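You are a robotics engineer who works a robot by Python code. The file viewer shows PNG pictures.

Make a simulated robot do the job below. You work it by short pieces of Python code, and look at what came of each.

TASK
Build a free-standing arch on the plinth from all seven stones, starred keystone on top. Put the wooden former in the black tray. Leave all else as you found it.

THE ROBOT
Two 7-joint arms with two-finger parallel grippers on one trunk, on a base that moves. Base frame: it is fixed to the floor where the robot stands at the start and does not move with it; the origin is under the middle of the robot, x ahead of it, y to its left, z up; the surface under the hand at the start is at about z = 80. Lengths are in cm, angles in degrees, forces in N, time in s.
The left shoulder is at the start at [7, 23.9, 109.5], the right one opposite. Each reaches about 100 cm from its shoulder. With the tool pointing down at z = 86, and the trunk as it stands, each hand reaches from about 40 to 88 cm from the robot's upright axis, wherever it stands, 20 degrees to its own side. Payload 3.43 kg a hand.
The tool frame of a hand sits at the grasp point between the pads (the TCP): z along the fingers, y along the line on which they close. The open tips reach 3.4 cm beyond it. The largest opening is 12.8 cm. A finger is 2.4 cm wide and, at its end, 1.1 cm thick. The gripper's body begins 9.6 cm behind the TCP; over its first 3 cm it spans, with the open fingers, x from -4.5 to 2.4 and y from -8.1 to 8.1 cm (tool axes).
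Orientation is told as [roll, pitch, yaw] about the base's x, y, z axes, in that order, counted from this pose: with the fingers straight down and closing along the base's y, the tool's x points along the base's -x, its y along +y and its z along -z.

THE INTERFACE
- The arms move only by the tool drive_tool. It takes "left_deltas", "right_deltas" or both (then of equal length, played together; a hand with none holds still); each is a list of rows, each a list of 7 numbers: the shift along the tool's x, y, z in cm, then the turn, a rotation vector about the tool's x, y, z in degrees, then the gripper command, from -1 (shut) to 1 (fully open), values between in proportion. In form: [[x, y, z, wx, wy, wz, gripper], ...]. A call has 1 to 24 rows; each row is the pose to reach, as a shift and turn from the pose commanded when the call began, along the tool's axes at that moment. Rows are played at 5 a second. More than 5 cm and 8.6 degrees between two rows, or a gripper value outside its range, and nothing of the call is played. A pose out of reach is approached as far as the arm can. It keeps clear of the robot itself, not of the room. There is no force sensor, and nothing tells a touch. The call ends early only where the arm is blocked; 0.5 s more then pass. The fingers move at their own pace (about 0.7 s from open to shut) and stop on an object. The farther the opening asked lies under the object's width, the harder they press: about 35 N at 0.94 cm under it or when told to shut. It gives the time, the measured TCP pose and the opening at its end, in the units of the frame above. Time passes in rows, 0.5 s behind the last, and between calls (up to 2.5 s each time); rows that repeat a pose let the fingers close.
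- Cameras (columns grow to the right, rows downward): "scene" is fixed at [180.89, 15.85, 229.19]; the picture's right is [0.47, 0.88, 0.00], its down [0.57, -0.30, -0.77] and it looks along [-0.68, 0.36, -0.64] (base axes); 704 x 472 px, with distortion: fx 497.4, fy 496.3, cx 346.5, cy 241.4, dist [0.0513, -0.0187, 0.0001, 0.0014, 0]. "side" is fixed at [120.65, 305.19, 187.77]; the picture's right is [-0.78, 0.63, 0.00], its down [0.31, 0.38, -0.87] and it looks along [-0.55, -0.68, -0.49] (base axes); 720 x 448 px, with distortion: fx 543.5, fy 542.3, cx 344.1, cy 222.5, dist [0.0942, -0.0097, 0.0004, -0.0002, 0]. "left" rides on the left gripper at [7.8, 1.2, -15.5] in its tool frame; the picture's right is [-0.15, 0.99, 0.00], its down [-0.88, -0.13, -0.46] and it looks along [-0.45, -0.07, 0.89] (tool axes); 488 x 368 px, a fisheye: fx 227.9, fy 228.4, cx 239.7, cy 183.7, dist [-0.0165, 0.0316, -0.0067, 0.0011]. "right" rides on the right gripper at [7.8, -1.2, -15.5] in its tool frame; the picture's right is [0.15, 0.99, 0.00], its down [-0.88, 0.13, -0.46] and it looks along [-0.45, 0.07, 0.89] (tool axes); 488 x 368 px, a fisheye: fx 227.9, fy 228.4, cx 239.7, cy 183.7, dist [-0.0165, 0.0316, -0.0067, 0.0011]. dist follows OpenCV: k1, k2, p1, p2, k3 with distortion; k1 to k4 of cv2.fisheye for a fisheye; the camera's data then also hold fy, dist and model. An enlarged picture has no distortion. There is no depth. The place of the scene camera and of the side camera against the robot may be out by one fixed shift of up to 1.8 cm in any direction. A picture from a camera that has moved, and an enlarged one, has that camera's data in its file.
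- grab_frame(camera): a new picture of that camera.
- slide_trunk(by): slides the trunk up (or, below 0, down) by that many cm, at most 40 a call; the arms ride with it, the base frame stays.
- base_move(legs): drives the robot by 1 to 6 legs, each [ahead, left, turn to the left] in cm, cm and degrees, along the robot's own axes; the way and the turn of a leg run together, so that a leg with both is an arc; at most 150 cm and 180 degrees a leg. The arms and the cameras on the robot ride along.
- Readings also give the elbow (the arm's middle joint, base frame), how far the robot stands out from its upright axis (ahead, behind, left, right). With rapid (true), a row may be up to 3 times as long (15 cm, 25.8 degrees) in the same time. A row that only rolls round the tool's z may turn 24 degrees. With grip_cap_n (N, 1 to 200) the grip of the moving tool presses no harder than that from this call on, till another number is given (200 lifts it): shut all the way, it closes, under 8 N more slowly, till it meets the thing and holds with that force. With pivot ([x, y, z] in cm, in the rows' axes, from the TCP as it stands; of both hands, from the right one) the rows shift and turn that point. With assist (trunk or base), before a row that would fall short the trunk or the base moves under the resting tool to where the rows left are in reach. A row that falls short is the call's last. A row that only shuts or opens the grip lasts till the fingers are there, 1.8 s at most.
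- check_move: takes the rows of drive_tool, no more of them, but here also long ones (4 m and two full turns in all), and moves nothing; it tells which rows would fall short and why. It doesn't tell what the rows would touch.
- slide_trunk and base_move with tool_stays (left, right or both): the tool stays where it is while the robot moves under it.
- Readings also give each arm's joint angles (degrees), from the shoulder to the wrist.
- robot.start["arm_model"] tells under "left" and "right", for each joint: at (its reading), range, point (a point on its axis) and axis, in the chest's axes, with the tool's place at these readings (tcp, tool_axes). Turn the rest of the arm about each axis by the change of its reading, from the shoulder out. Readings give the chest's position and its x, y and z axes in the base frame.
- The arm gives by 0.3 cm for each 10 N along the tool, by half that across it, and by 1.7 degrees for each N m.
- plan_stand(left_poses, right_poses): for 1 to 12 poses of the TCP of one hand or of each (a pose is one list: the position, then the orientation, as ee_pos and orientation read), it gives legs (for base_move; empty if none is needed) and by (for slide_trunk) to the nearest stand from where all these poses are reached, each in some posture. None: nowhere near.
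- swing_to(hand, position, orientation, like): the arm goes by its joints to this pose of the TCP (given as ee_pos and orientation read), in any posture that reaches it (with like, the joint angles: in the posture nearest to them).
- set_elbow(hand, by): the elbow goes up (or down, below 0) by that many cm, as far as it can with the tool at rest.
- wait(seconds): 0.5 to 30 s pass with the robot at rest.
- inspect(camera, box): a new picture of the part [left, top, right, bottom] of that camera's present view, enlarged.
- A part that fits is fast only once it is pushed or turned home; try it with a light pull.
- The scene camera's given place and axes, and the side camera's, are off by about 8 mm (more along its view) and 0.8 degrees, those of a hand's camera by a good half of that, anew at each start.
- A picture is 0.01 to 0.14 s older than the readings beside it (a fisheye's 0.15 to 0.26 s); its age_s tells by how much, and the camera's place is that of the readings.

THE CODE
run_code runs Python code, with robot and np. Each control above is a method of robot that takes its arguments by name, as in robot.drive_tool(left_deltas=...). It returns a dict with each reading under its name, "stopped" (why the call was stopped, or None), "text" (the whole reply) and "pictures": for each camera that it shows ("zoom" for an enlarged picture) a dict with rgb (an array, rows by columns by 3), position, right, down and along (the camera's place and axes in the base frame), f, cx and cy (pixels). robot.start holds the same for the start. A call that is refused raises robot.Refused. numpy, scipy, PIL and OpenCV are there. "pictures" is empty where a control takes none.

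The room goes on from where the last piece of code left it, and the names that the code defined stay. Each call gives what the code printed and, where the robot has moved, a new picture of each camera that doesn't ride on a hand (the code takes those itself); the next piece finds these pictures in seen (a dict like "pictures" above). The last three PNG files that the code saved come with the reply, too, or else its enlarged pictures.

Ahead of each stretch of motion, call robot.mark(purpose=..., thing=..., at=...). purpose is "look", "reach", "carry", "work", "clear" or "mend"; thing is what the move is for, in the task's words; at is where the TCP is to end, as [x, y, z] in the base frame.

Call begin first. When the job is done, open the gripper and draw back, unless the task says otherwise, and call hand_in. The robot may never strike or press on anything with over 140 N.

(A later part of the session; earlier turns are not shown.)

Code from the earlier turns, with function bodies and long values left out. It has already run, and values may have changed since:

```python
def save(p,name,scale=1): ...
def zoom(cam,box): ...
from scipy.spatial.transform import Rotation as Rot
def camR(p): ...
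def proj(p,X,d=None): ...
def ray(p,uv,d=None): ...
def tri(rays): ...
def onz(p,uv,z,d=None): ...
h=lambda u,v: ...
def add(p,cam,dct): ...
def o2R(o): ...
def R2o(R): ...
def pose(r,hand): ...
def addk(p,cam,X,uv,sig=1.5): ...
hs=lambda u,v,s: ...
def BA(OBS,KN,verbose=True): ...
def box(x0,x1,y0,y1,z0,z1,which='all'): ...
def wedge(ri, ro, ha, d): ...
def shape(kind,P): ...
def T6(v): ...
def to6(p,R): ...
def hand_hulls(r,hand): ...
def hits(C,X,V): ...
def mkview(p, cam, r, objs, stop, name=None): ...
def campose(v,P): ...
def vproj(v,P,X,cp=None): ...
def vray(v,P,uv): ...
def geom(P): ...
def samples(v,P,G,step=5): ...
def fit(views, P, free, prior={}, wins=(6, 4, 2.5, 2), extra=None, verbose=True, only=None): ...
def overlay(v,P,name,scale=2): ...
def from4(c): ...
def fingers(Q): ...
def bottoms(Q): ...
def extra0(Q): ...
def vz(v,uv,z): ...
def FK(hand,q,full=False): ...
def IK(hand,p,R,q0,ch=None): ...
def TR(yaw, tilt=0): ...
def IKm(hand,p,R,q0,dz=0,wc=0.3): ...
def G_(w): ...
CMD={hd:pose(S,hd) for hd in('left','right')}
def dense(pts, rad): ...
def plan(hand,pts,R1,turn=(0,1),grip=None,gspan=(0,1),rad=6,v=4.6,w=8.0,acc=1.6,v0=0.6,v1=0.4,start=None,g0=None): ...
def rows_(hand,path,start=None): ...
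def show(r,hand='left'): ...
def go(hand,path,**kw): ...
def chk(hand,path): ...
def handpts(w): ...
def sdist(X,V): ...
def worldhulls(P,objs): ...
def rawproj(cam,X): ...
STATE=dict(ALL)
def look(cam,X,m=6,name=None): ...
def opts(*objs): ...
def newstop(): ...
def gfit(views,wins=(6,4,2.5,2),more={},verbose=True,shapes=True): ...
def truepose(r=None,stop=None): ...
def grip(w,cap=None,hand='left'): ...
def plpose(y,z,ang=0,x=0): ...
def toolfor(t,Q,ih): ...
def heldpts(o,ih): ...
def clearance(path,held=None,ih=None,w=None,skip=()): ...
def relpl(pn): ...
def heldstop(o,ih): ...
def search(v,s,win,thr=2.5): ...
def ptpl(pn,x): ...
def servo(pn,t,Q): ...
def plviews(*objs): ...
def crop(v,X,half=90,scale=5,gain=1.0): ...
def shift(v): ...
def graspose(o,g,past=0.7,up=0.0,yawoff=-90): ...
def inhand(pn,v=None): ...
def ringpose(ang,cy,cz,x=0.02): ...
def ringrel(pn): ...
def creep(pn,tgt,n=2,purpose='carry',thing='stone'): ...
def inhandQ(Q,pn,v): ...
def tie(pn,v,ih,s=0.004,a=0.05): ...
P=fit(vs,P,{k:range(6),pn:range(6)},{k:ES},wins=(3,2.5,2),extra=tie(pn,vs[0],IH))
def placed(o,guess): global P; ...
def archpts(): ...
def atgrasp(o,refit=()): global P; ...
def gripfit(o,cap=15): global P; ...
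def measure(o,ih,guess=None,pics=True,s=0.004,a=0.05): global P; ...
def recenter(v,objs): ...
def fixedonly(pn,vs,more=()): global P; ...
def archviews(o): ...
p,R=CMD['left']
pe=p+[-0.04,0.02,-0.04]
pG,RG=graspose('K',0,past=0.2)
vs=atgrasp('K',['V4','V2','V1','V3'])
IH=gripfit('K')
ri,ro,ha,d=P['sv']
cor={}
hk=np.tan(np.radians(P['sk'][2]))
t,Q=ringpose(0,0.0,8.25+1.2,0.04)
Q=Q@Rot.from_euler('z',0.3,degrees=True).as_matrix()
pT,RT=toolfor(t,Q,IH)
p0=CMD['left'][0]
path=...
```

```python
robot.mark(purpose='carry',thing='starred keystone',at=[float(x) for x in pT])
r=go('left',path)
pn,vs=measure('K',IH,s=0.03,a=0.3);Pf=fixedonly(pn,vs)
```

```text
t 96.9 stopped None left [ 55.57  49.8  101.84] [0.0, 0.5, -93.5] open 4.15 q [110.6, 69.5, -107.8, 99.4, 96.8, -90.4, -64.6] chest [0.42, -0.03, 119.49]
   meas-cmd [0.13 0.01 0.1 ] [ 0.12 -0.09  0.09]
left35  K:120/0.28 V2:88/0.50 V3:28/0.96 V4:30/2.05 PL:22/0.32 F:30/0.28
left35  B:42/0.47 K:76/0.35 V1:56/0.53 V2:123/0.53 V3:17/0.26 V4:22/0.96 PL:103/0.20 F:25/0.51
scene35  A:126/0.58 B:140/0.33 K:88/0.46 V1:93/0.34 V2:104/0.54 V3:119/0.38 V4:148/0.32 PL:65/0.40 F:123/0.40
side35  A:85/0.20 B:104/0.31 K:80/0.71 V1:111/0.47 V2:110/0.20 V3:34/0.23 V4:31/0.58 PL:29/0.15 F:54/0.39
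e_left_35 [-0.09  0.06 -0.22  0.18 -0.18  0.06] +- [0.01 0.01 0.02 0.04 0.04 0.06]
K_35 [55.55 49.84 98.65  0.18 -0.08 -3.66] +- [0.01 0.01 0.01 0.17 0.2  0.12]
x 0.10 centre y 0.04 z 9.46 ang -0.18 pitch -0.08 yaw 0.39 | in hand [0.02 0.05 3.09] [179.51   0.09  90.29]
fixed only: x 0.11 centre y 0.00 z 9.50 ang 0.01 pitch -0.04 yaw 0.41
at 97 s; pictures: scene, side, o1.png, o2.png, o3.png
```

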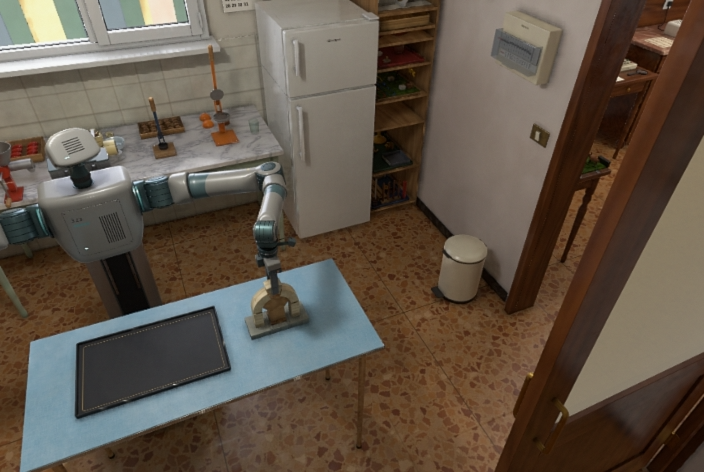

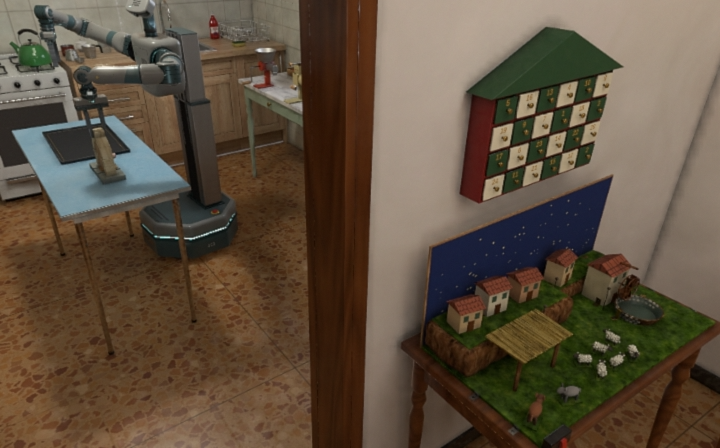

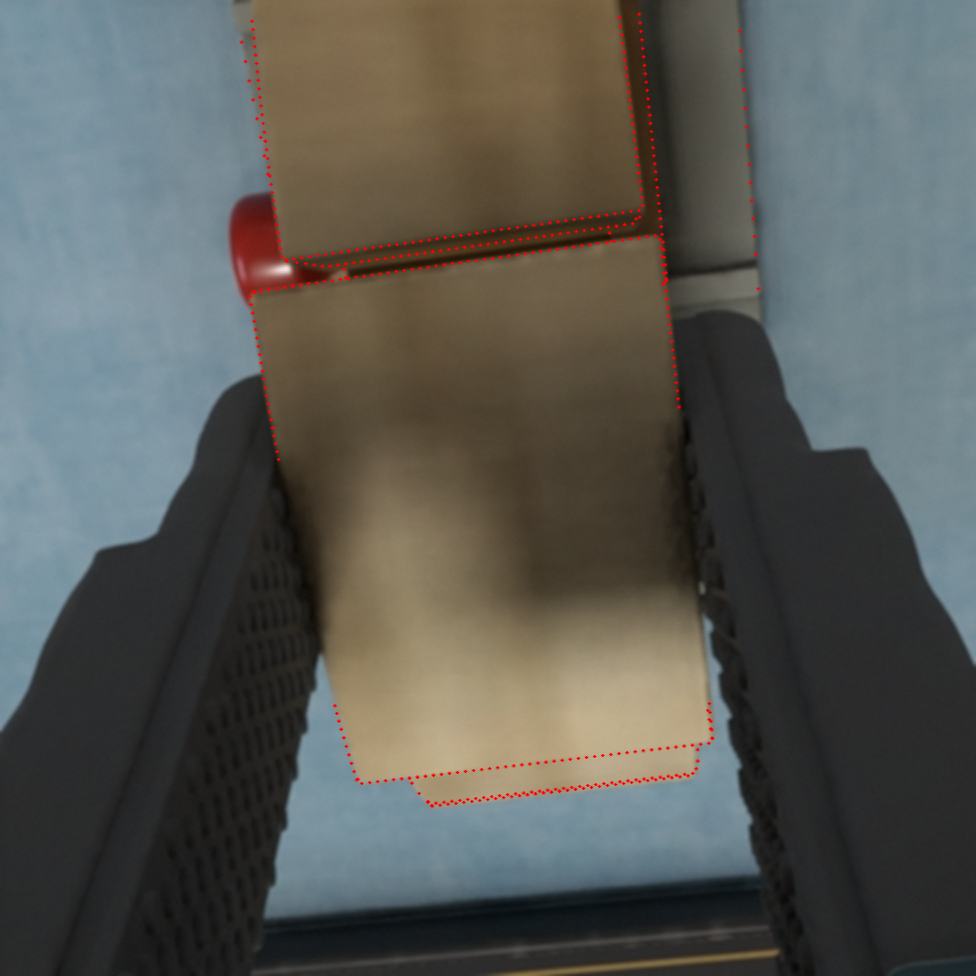

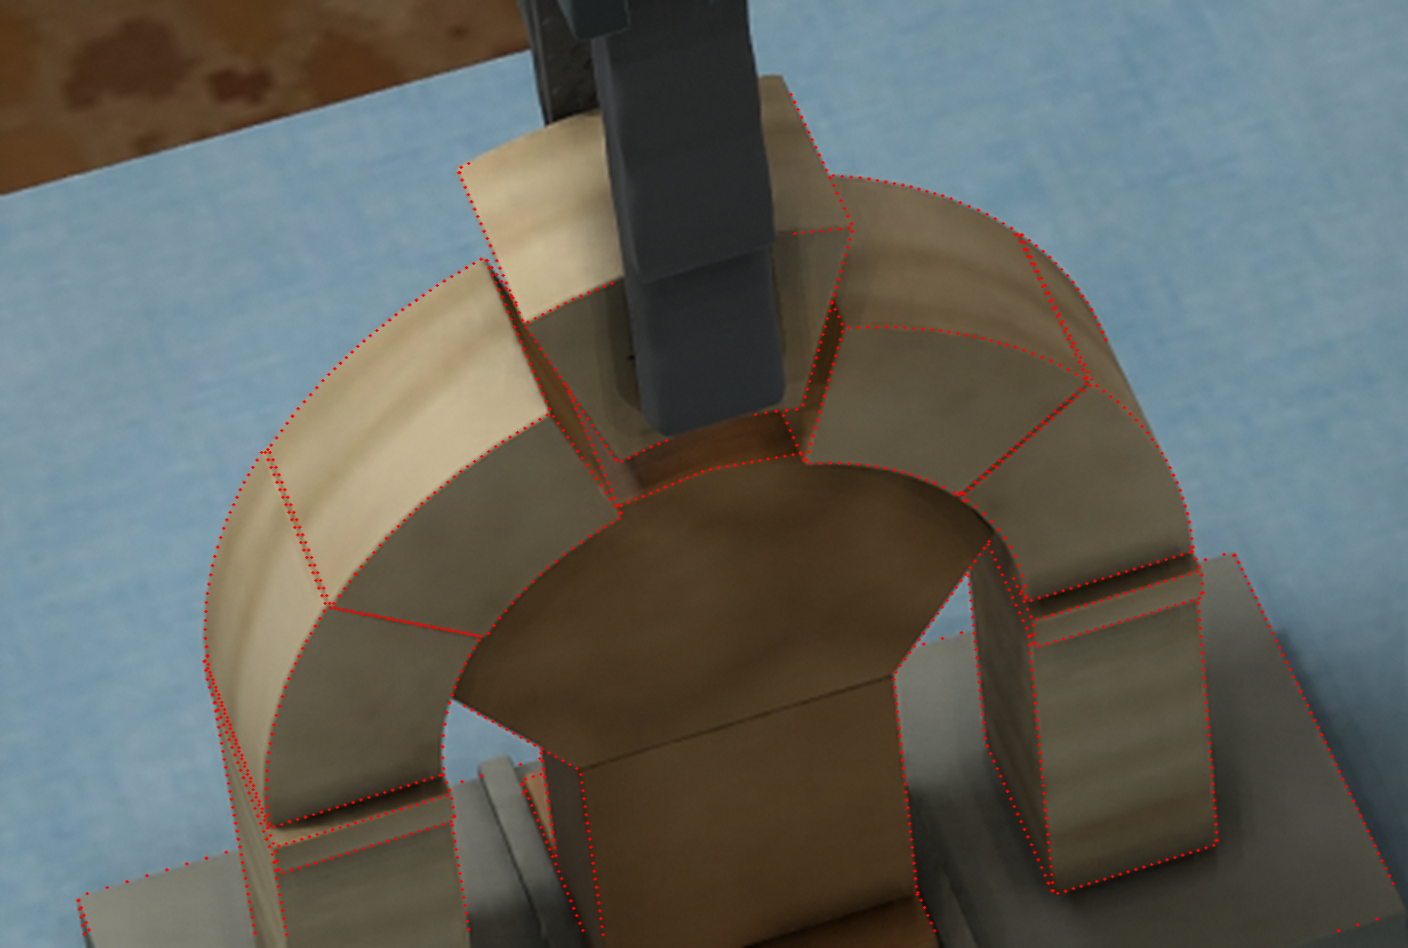

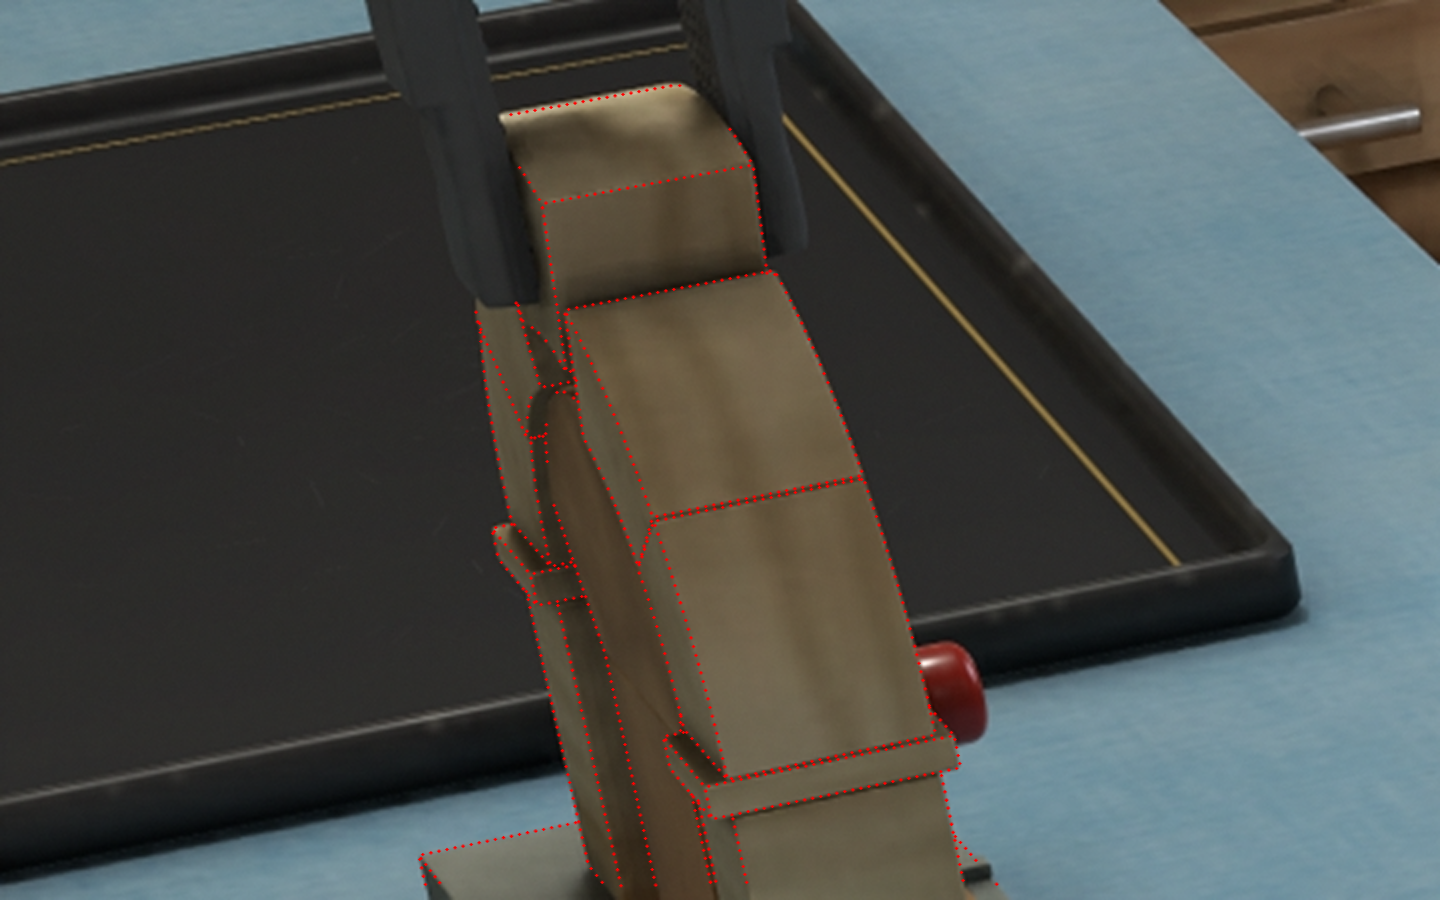

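```python
IH=inhand(pn);t,Q=ringpose(0,0.0,8.33,0.05);tg=(t,Q@Rot.from_euler('z',0.35,degrees=True).as_matrix())
r=creep(pn,tg,n=3,thing='starred keystone')
pn,vs=measure('K',IH,tg);Pf=fixedonly(pn,vs,['V2','V4'])
```

```text
shift [-0.05 -0.01 -1.13]
t 97.8 stopped None left [ 55.42  49.61 100.73] [0.0, 0.5, -93.5] open 4.15 q [109.4, 69.8, -108.0, 100.0, 96.2, -89.2, -64.4] chest [0.42, -0.02, 119.49]
   meas-cmd [ 0.03 -0.17  0.12] [ 0.29 -0.18  0.13]
left36  K:114/0.33 V2:119/0.26 V3:29/0.45 V4:38/0.66 PL:24/0.55 F:32/0.20
left36  B:43/0.37 K:69/0.31 V1:64/0.57 V2:118/0.55 V4:2/1.43 PL:106/0.24 F:16/1.03
scene36  A:130/0.46 B:144/0.33 K:94/0.52 V1:93/0.31 V2:104/0.49 V3:122/0.36 V4:126/0.35 PL:59/0.41 F:124/0.36
side36  A:90/0.28 B:114/0.35 K:78/0.51 V1:120/0.45 V2:110/0.27 V3:38/0.20 V4:21/0.91 PL:30/0.20 F:58/0.38
e_left_36 [-0.07  0.02 -0.03  0.04 -0.08  0.03] +- [0.01 0.01 0.01 0.03 0.04 0.06]
K_36 [55.45 49.77 97.6  -0.05 -0.08 -3.65] +- [0.01 0.   0.01 0.06 0.06 0.08]
x 0.00 centre y -0.06 z 8.41 ang 0.05 pitch -0.08 yaw 0.39 | in hand [0.02 0.05 3.09] [179.52   0.08  90.28]
fixed only: x 0.01 centre y -0.09 z 8.39 ang 0.27 pitch -0.01 yaw 0.59
   V2 x 0.02 centre y 0.04 z 8.08 ang 35.46 pitch 0.02 yaw 0.44
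   V4 x 0.05 centre y 0.00 z 8.11 ang -36.27 pitch 0.25 yaw 0.08
at 98 s; pictures: scene, side, o1.png, o2.png, o3.png
```

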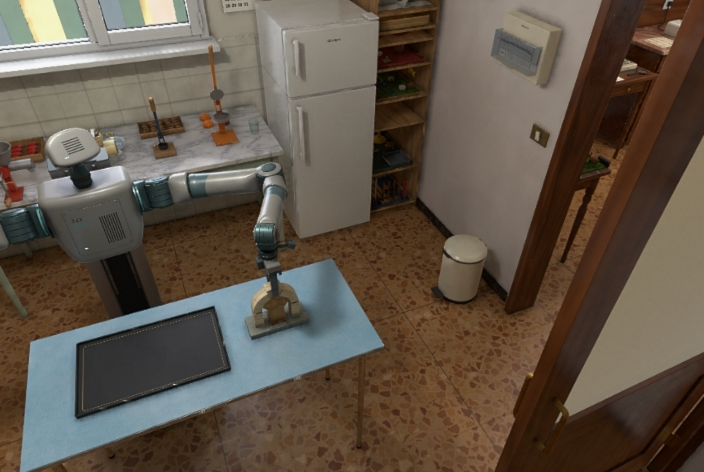

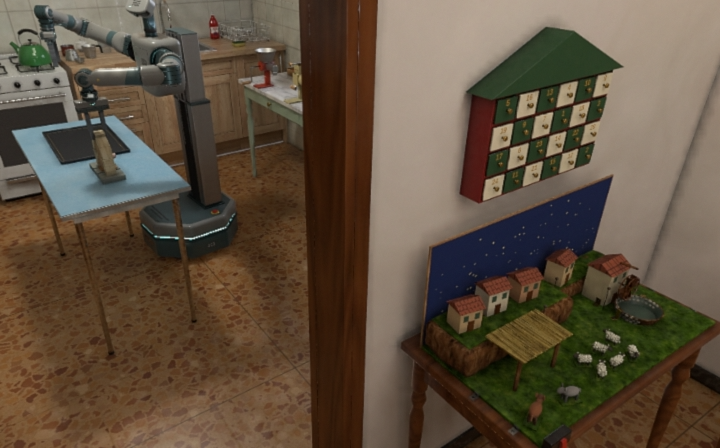

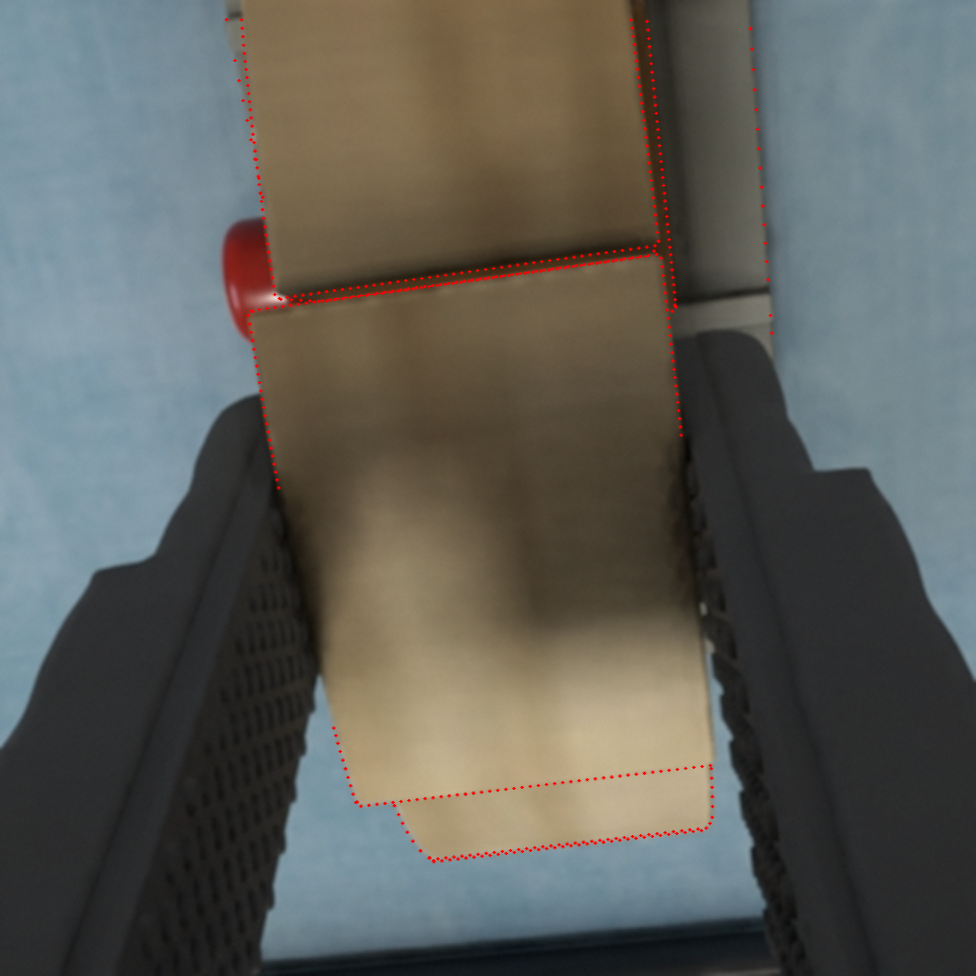

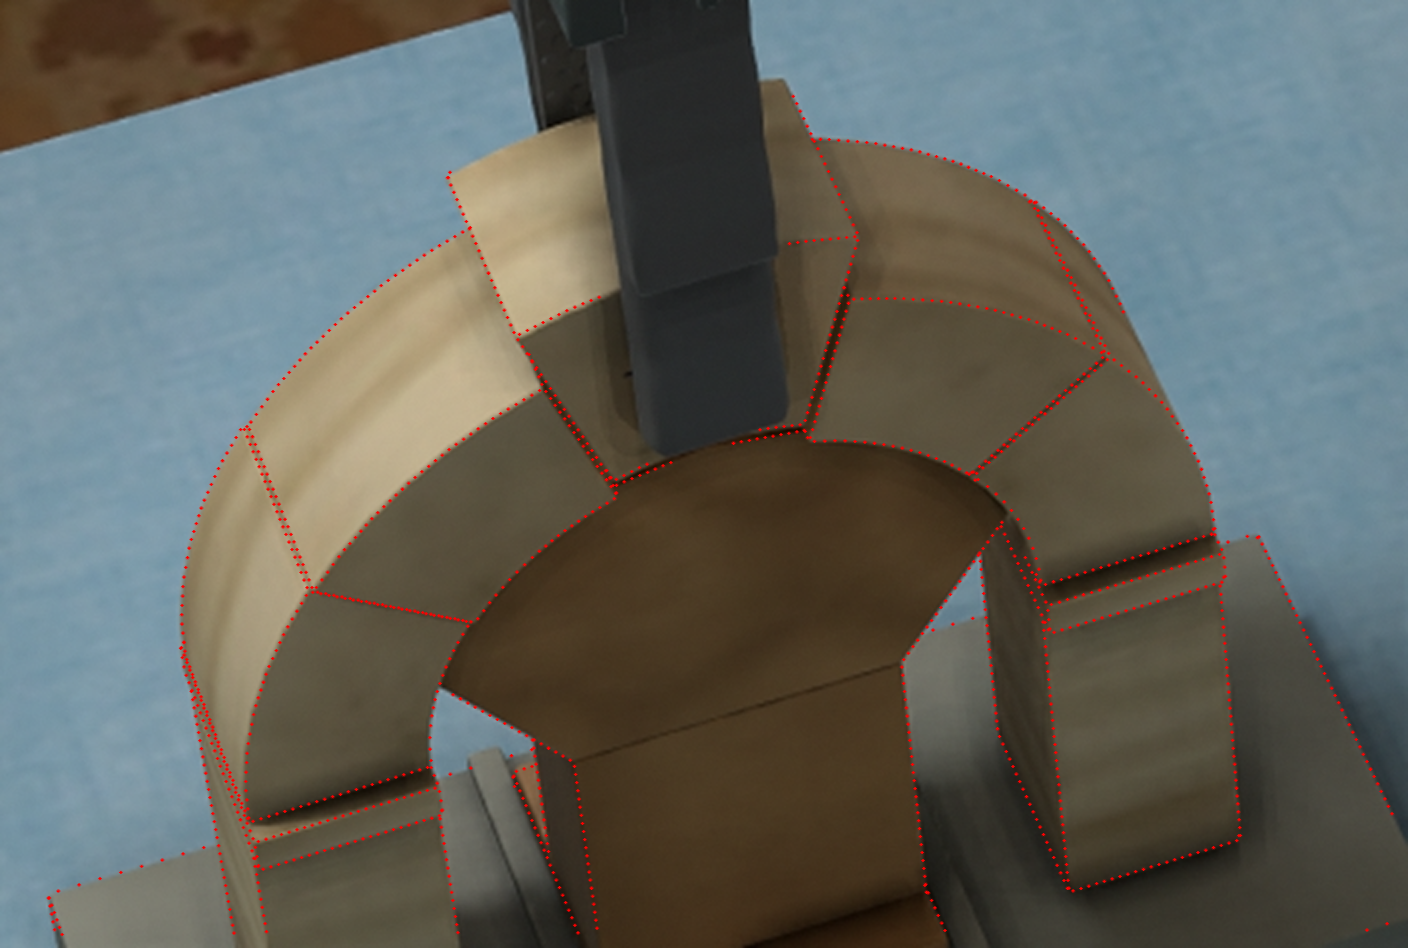

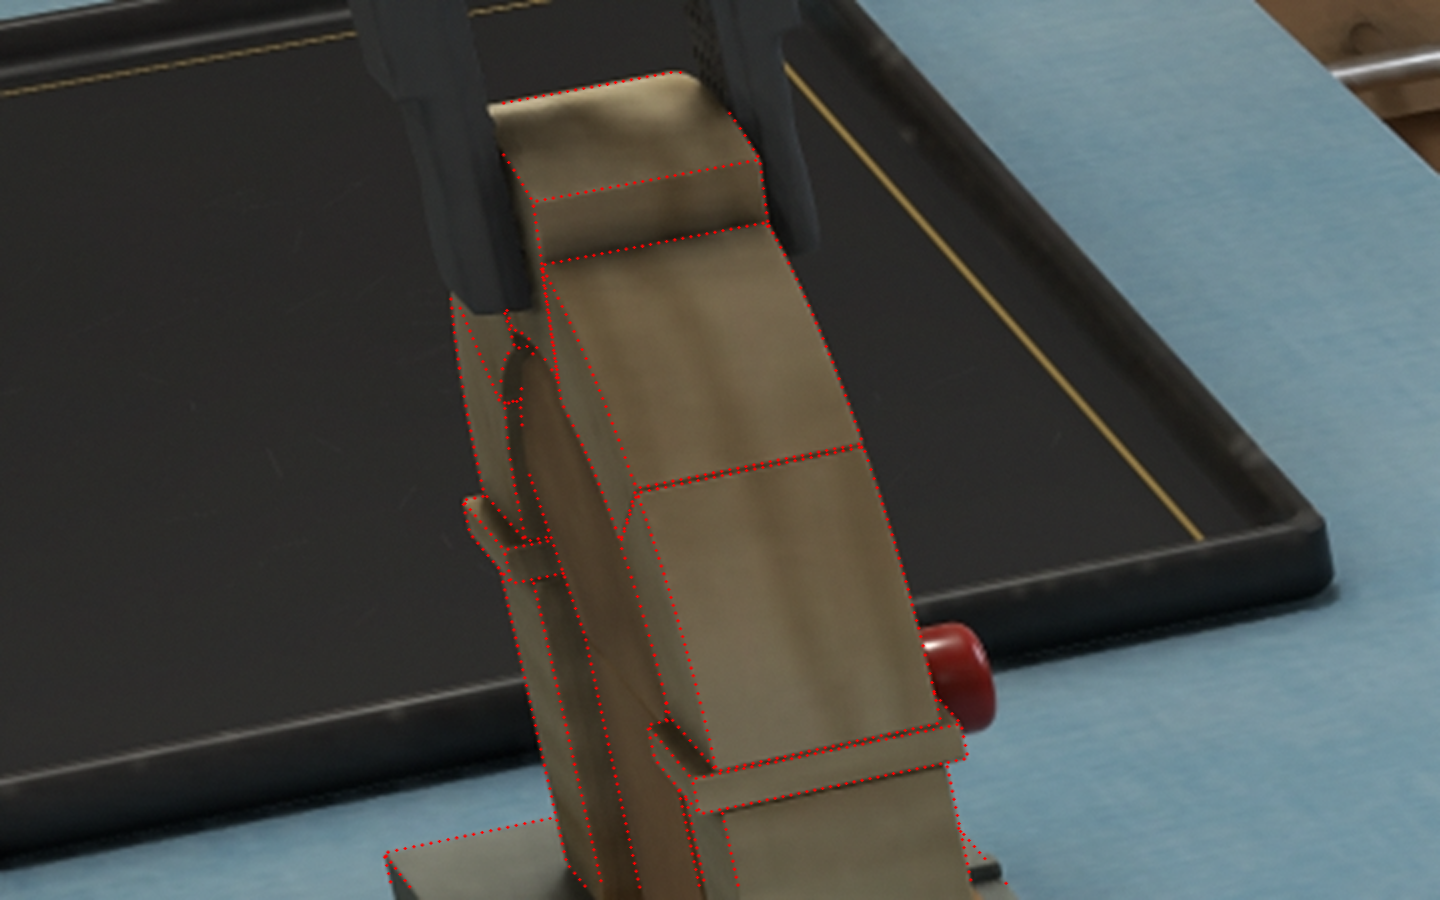

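```python
t,Q=ringpose(0,0.0,8.16,0.03);tg=(t,Q@Rot.from_euler('z',0.39,degrees=True).as_matrix())
r=creep(pn,tg,n=2,thing='starred keystone')
pn,vs=measure('K',IH,tg);Pf=fixedonly(pn,vs,['V2','V4','V1','V3'])
```

```text
shift [ 0.03  0.05 -0.25]
t 98.5 stopped None left [ 55.45  49.76 100.39] [0.0, 0.3, -93.7] open 4.15 q [109.2, 69.8, -108.0, 99.9, 96.0, -88.9, -64.6] chest [0.4, -0.05, 119.49]
   meas-cmd [ 0.03 -0.07  0.03] [ 0.04 -0.24 -0.07]
left37  K:113/0.36 V2:85/0.26 V3:29/0.30 V4:39/1.30 PL:21/0.47 F:31/0.27
left37  B:44/0.50 K:71/0.28 V1:65/0.62 V2:106/0.32 V4:4/1.27 PL:103/0.16 F:21/1.06
scene37  A:131/0.54 B:148/0.32 K:94/0.49 V1:97/0.41 V2:109/0.56 V3:127/0.43 V4:125/0.25 PL:56/0.38 F:104/0.34
side37  A:92/0.33 B:114/0.40 K:79/0.57 V1:119/0.45 V2:107/0.36 V3:35/0.21 V4:16/0.89 PL:30/0.17 F:57/0.39
e_left_37 [-0.06  0.08 -0.15  0.1  -0.15  0.01] +- [0.01 0.01 0.01 0.03 0.04 0.06]
K_37 [55.47 49.79 97.3  -0.04 -0.1  -3.69] +- [0.01 0.01 0.01 0.05 0.06 0.07]
x 0.02 centre y -0.04 z 8.11 ang 0.04 pitch -0.10 yaw 0.35 | in hand [0.02 0.05 3.09] [179.52   0.08  90.28]
fixed only: x 0.03 centre y -0.06 z 8.12 ang 0.28 pitch -0.03 yaw 0.51
   V2 x 0.03 centre y 0.03 z 8.08 ang 35.47 pitch 0.01 yaw 0.46
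   V4 x 0.05 centre y -0.00 z 8.11 ang -36.23 pitch 0.25 yaw 0.10
   V1 x 0.01 centre y 0.04 z 8.12 ang 72.35 pitch 0.20 yaw 0.71
   V3 x -0.01 centre y -0.07 z 8.11 ang -72.26 pitch 0.16 yaw 0.33
at 99 s; pictures: scene, side, o1.png, o2.png, o3.png
```

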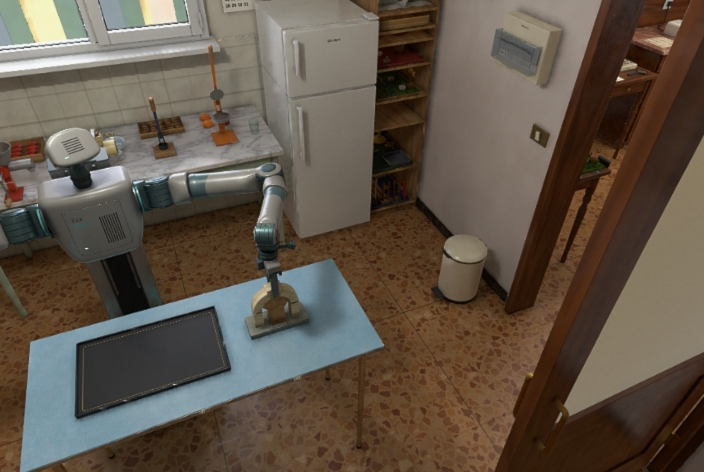

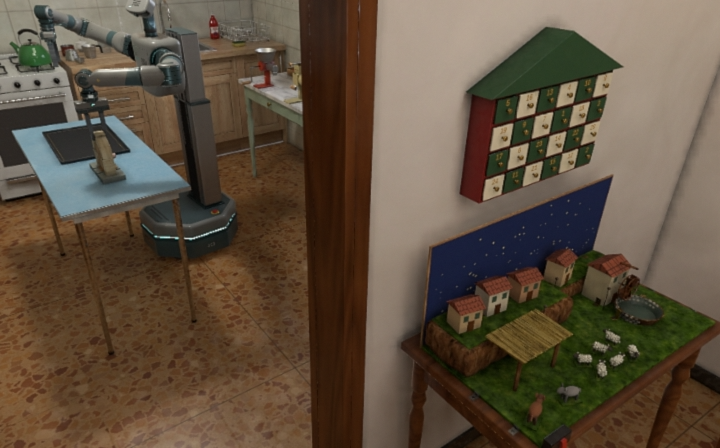

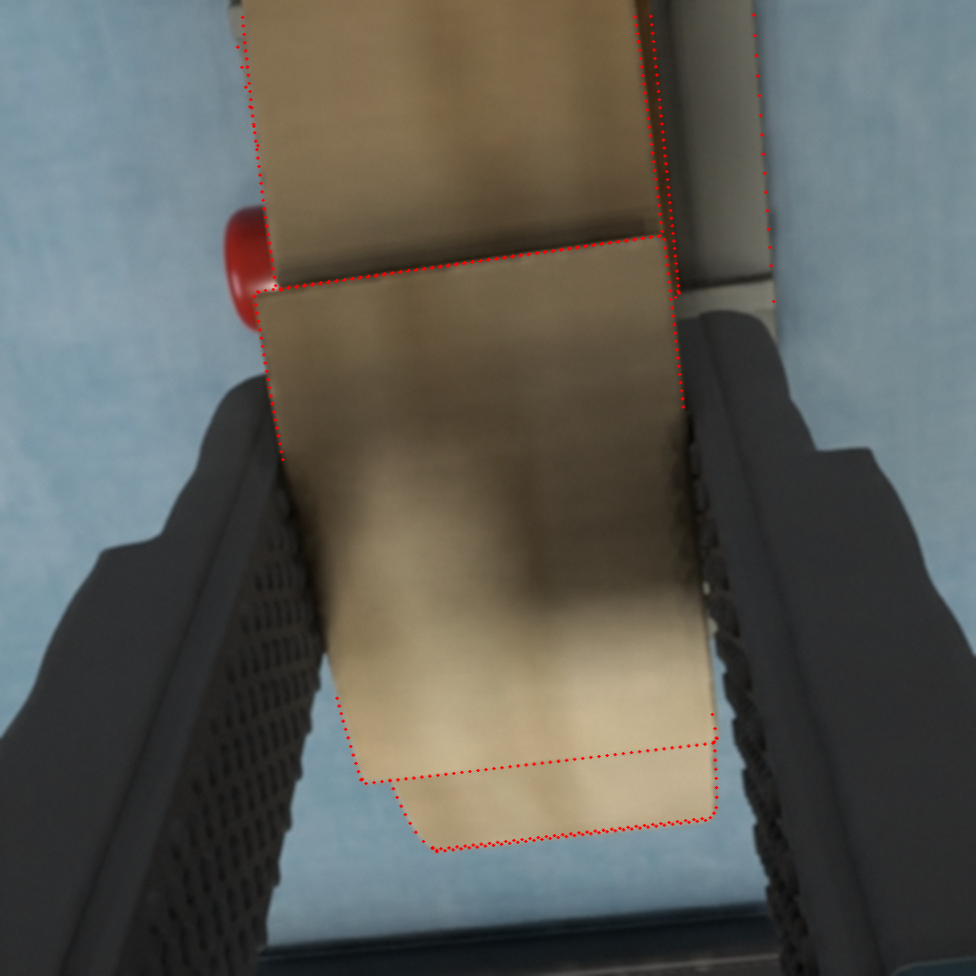

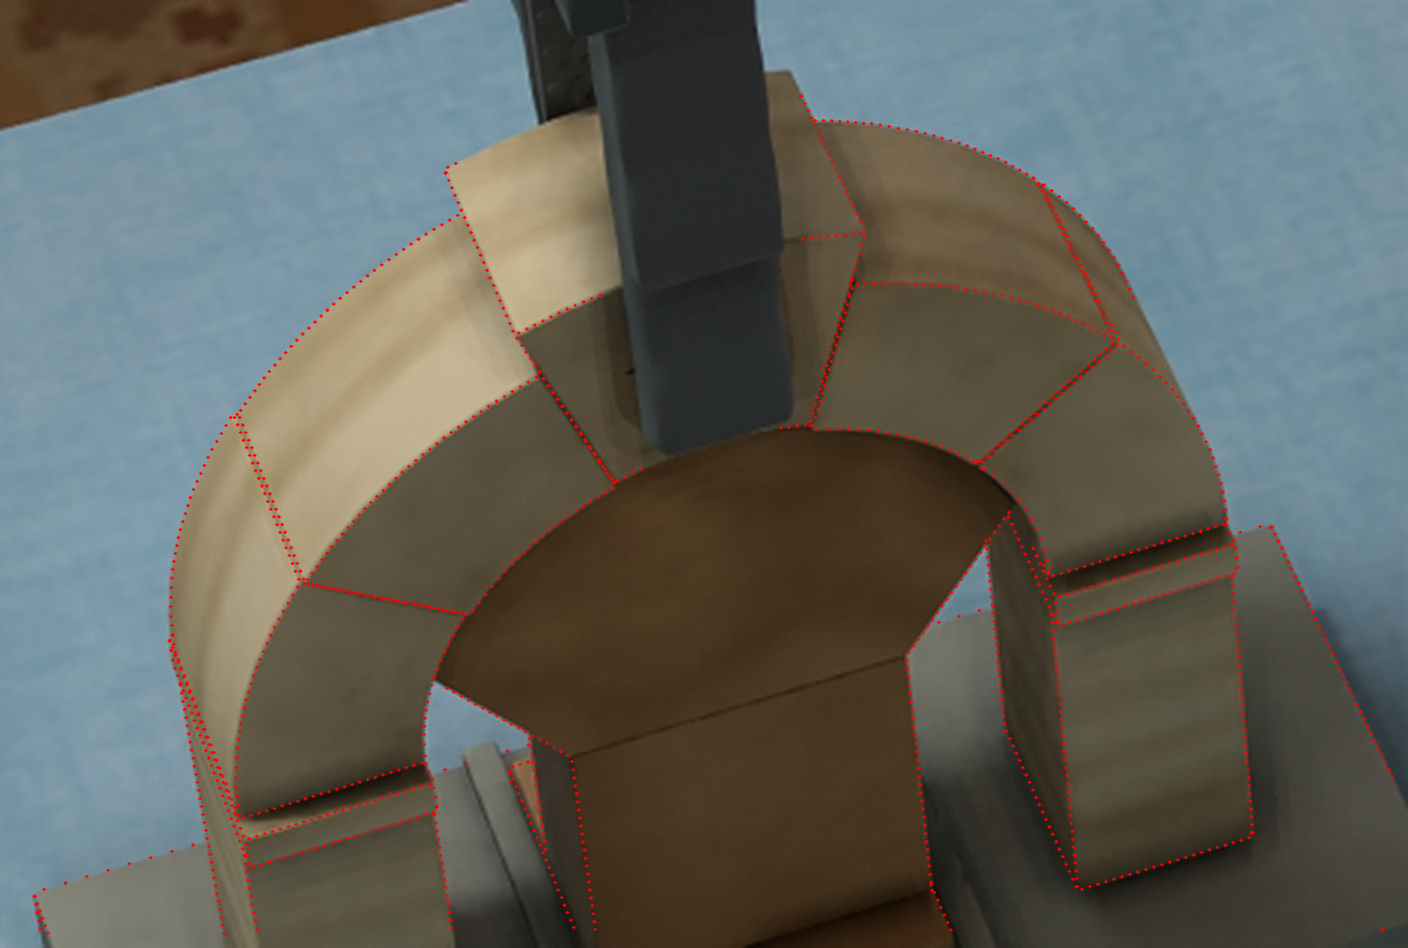

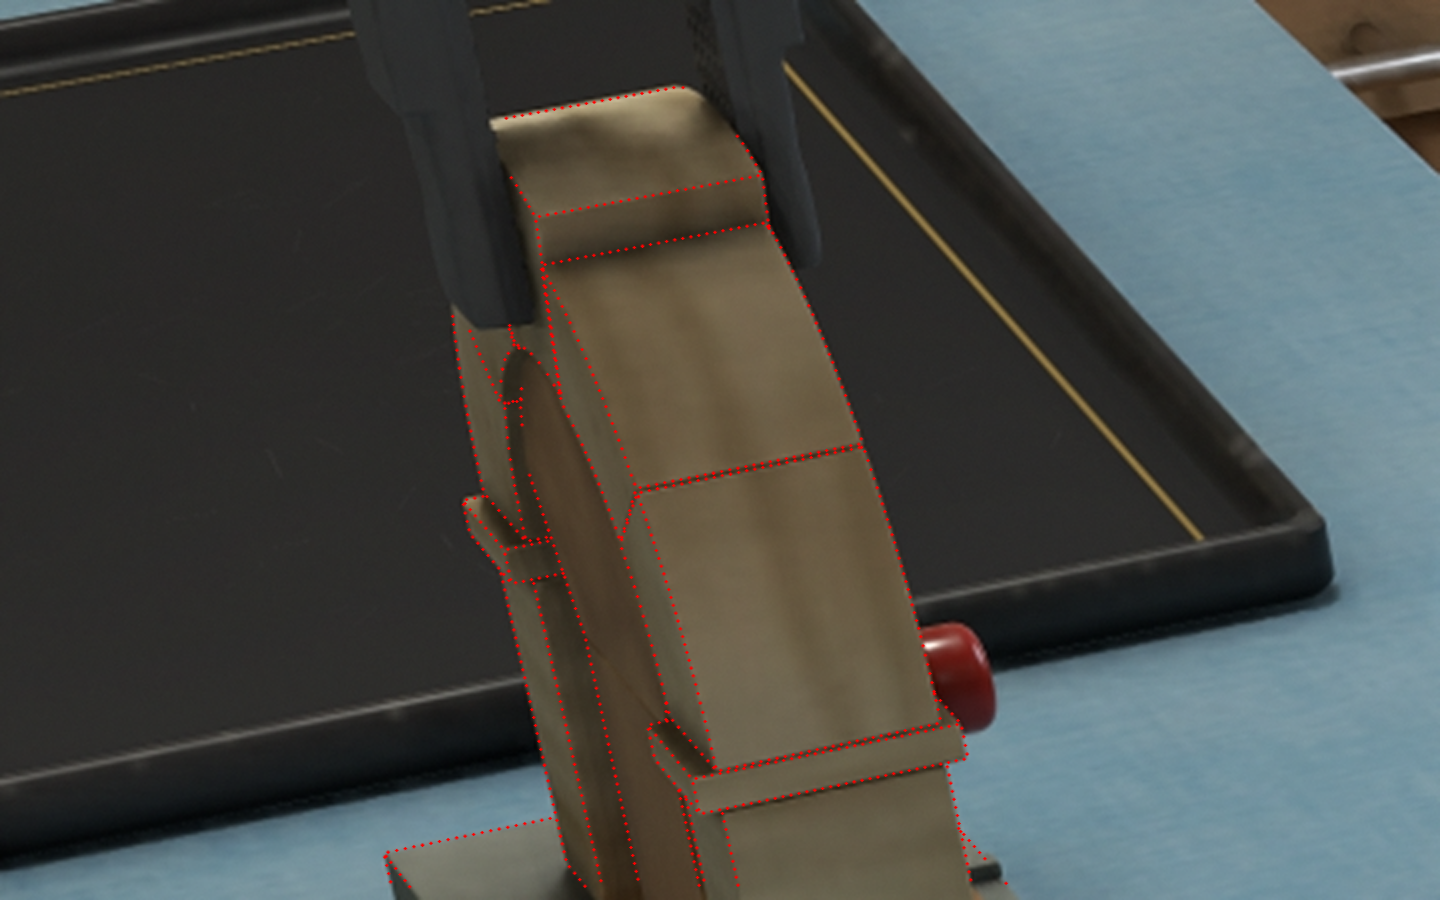

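```python
pe,R=CMD['left']
robot.mark(purpose='clear',thing='starred keystone',at=[float(x) for x in pe])
r=grip(5.8)
vs=placed('K',ringpose(0,-0.02,8.05,0.03));Pf=fixedonly('K_s',vs,['V2','V4','V1','V3','F'])
save(vs[2]['p'],'raw.png',2)
```

```text
t 99.1 stopped None left [ 55.42  49.86 100.29] [-0.1, 0.3, -93.6] open 5.78 q [109.0, 69.8, -108.0, 99.7, 96.1, -88.9, -64.7] chest [0.4, -0.03, 119.49]
   meas-cmd [-0.    0.03 -0.07] [ 0.05 -0.14  0.03]
left38  K:162/0.30 V2:46/0.26 V3:30/0.22 V4:40/0.89 PL:25/0.57 F:29/0.36
left38  B:44/1.08 K:103/0.27 V1:65/0.69 V2:80/0.20 V4:4/1.75 PL:105/0.20 F:17/1.03
scene38  A:130/0.62 B:151/0.33 K:88/0.58 V1:94/0.88 V2:104/0.43 V3:126/0.52 V4:123/0.33 PL:56/0.41 F:104/0.30
side38  A:91/0.32 B:114/0.41 K:95/0.25 V1:119/0.37 V2:105/0.38 V3:33/0.29 V4:22/1.03 PL:30/0.20 F:58/0.42
e_left_38 [-0.07 -0.11 -0.03 -0.01 -0.09  0.02] +- [0.01 0.01 0.01 0.04 0.04 0.06]
K_s [55.48 49.8  97.21 -0.47  0.08 -3.6 ] +- [0.01 0.01 0.01 0.19 0.27 0.12]
x 0.03 centre y -0.08 z 8.02 ang 0.47 pitch 0.08 yaw 0.44
fixed only: x 0.04 centre y -0.09 z 8.03 ang 0.58 pitch 0.10 yaw 0.55
   V2 x 0.02 centre y 0.06 z 8.07 ang 35.47 pitch -0.03 yaw 0.27
   V4 x 0.04 centre y -0.01 z 8.11 ang -36.08 pitch 0.19 yaw 0.30
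   V1 x 0.01 centre y 0.08 z 8.12 ang 72.34 pitch 0.21 yaw 0.72
   V3 x -0.00 centre y -0.08 z 8.11 ang -72.28 pitch 0.18 yaw 0.35
   F (array([ 0.01, -0.02, -0.02]), array([ 0.05, -0.07,  0.14]))
at 99 s; pictures: scene, side, o1.png, o2.png, raw.png
```

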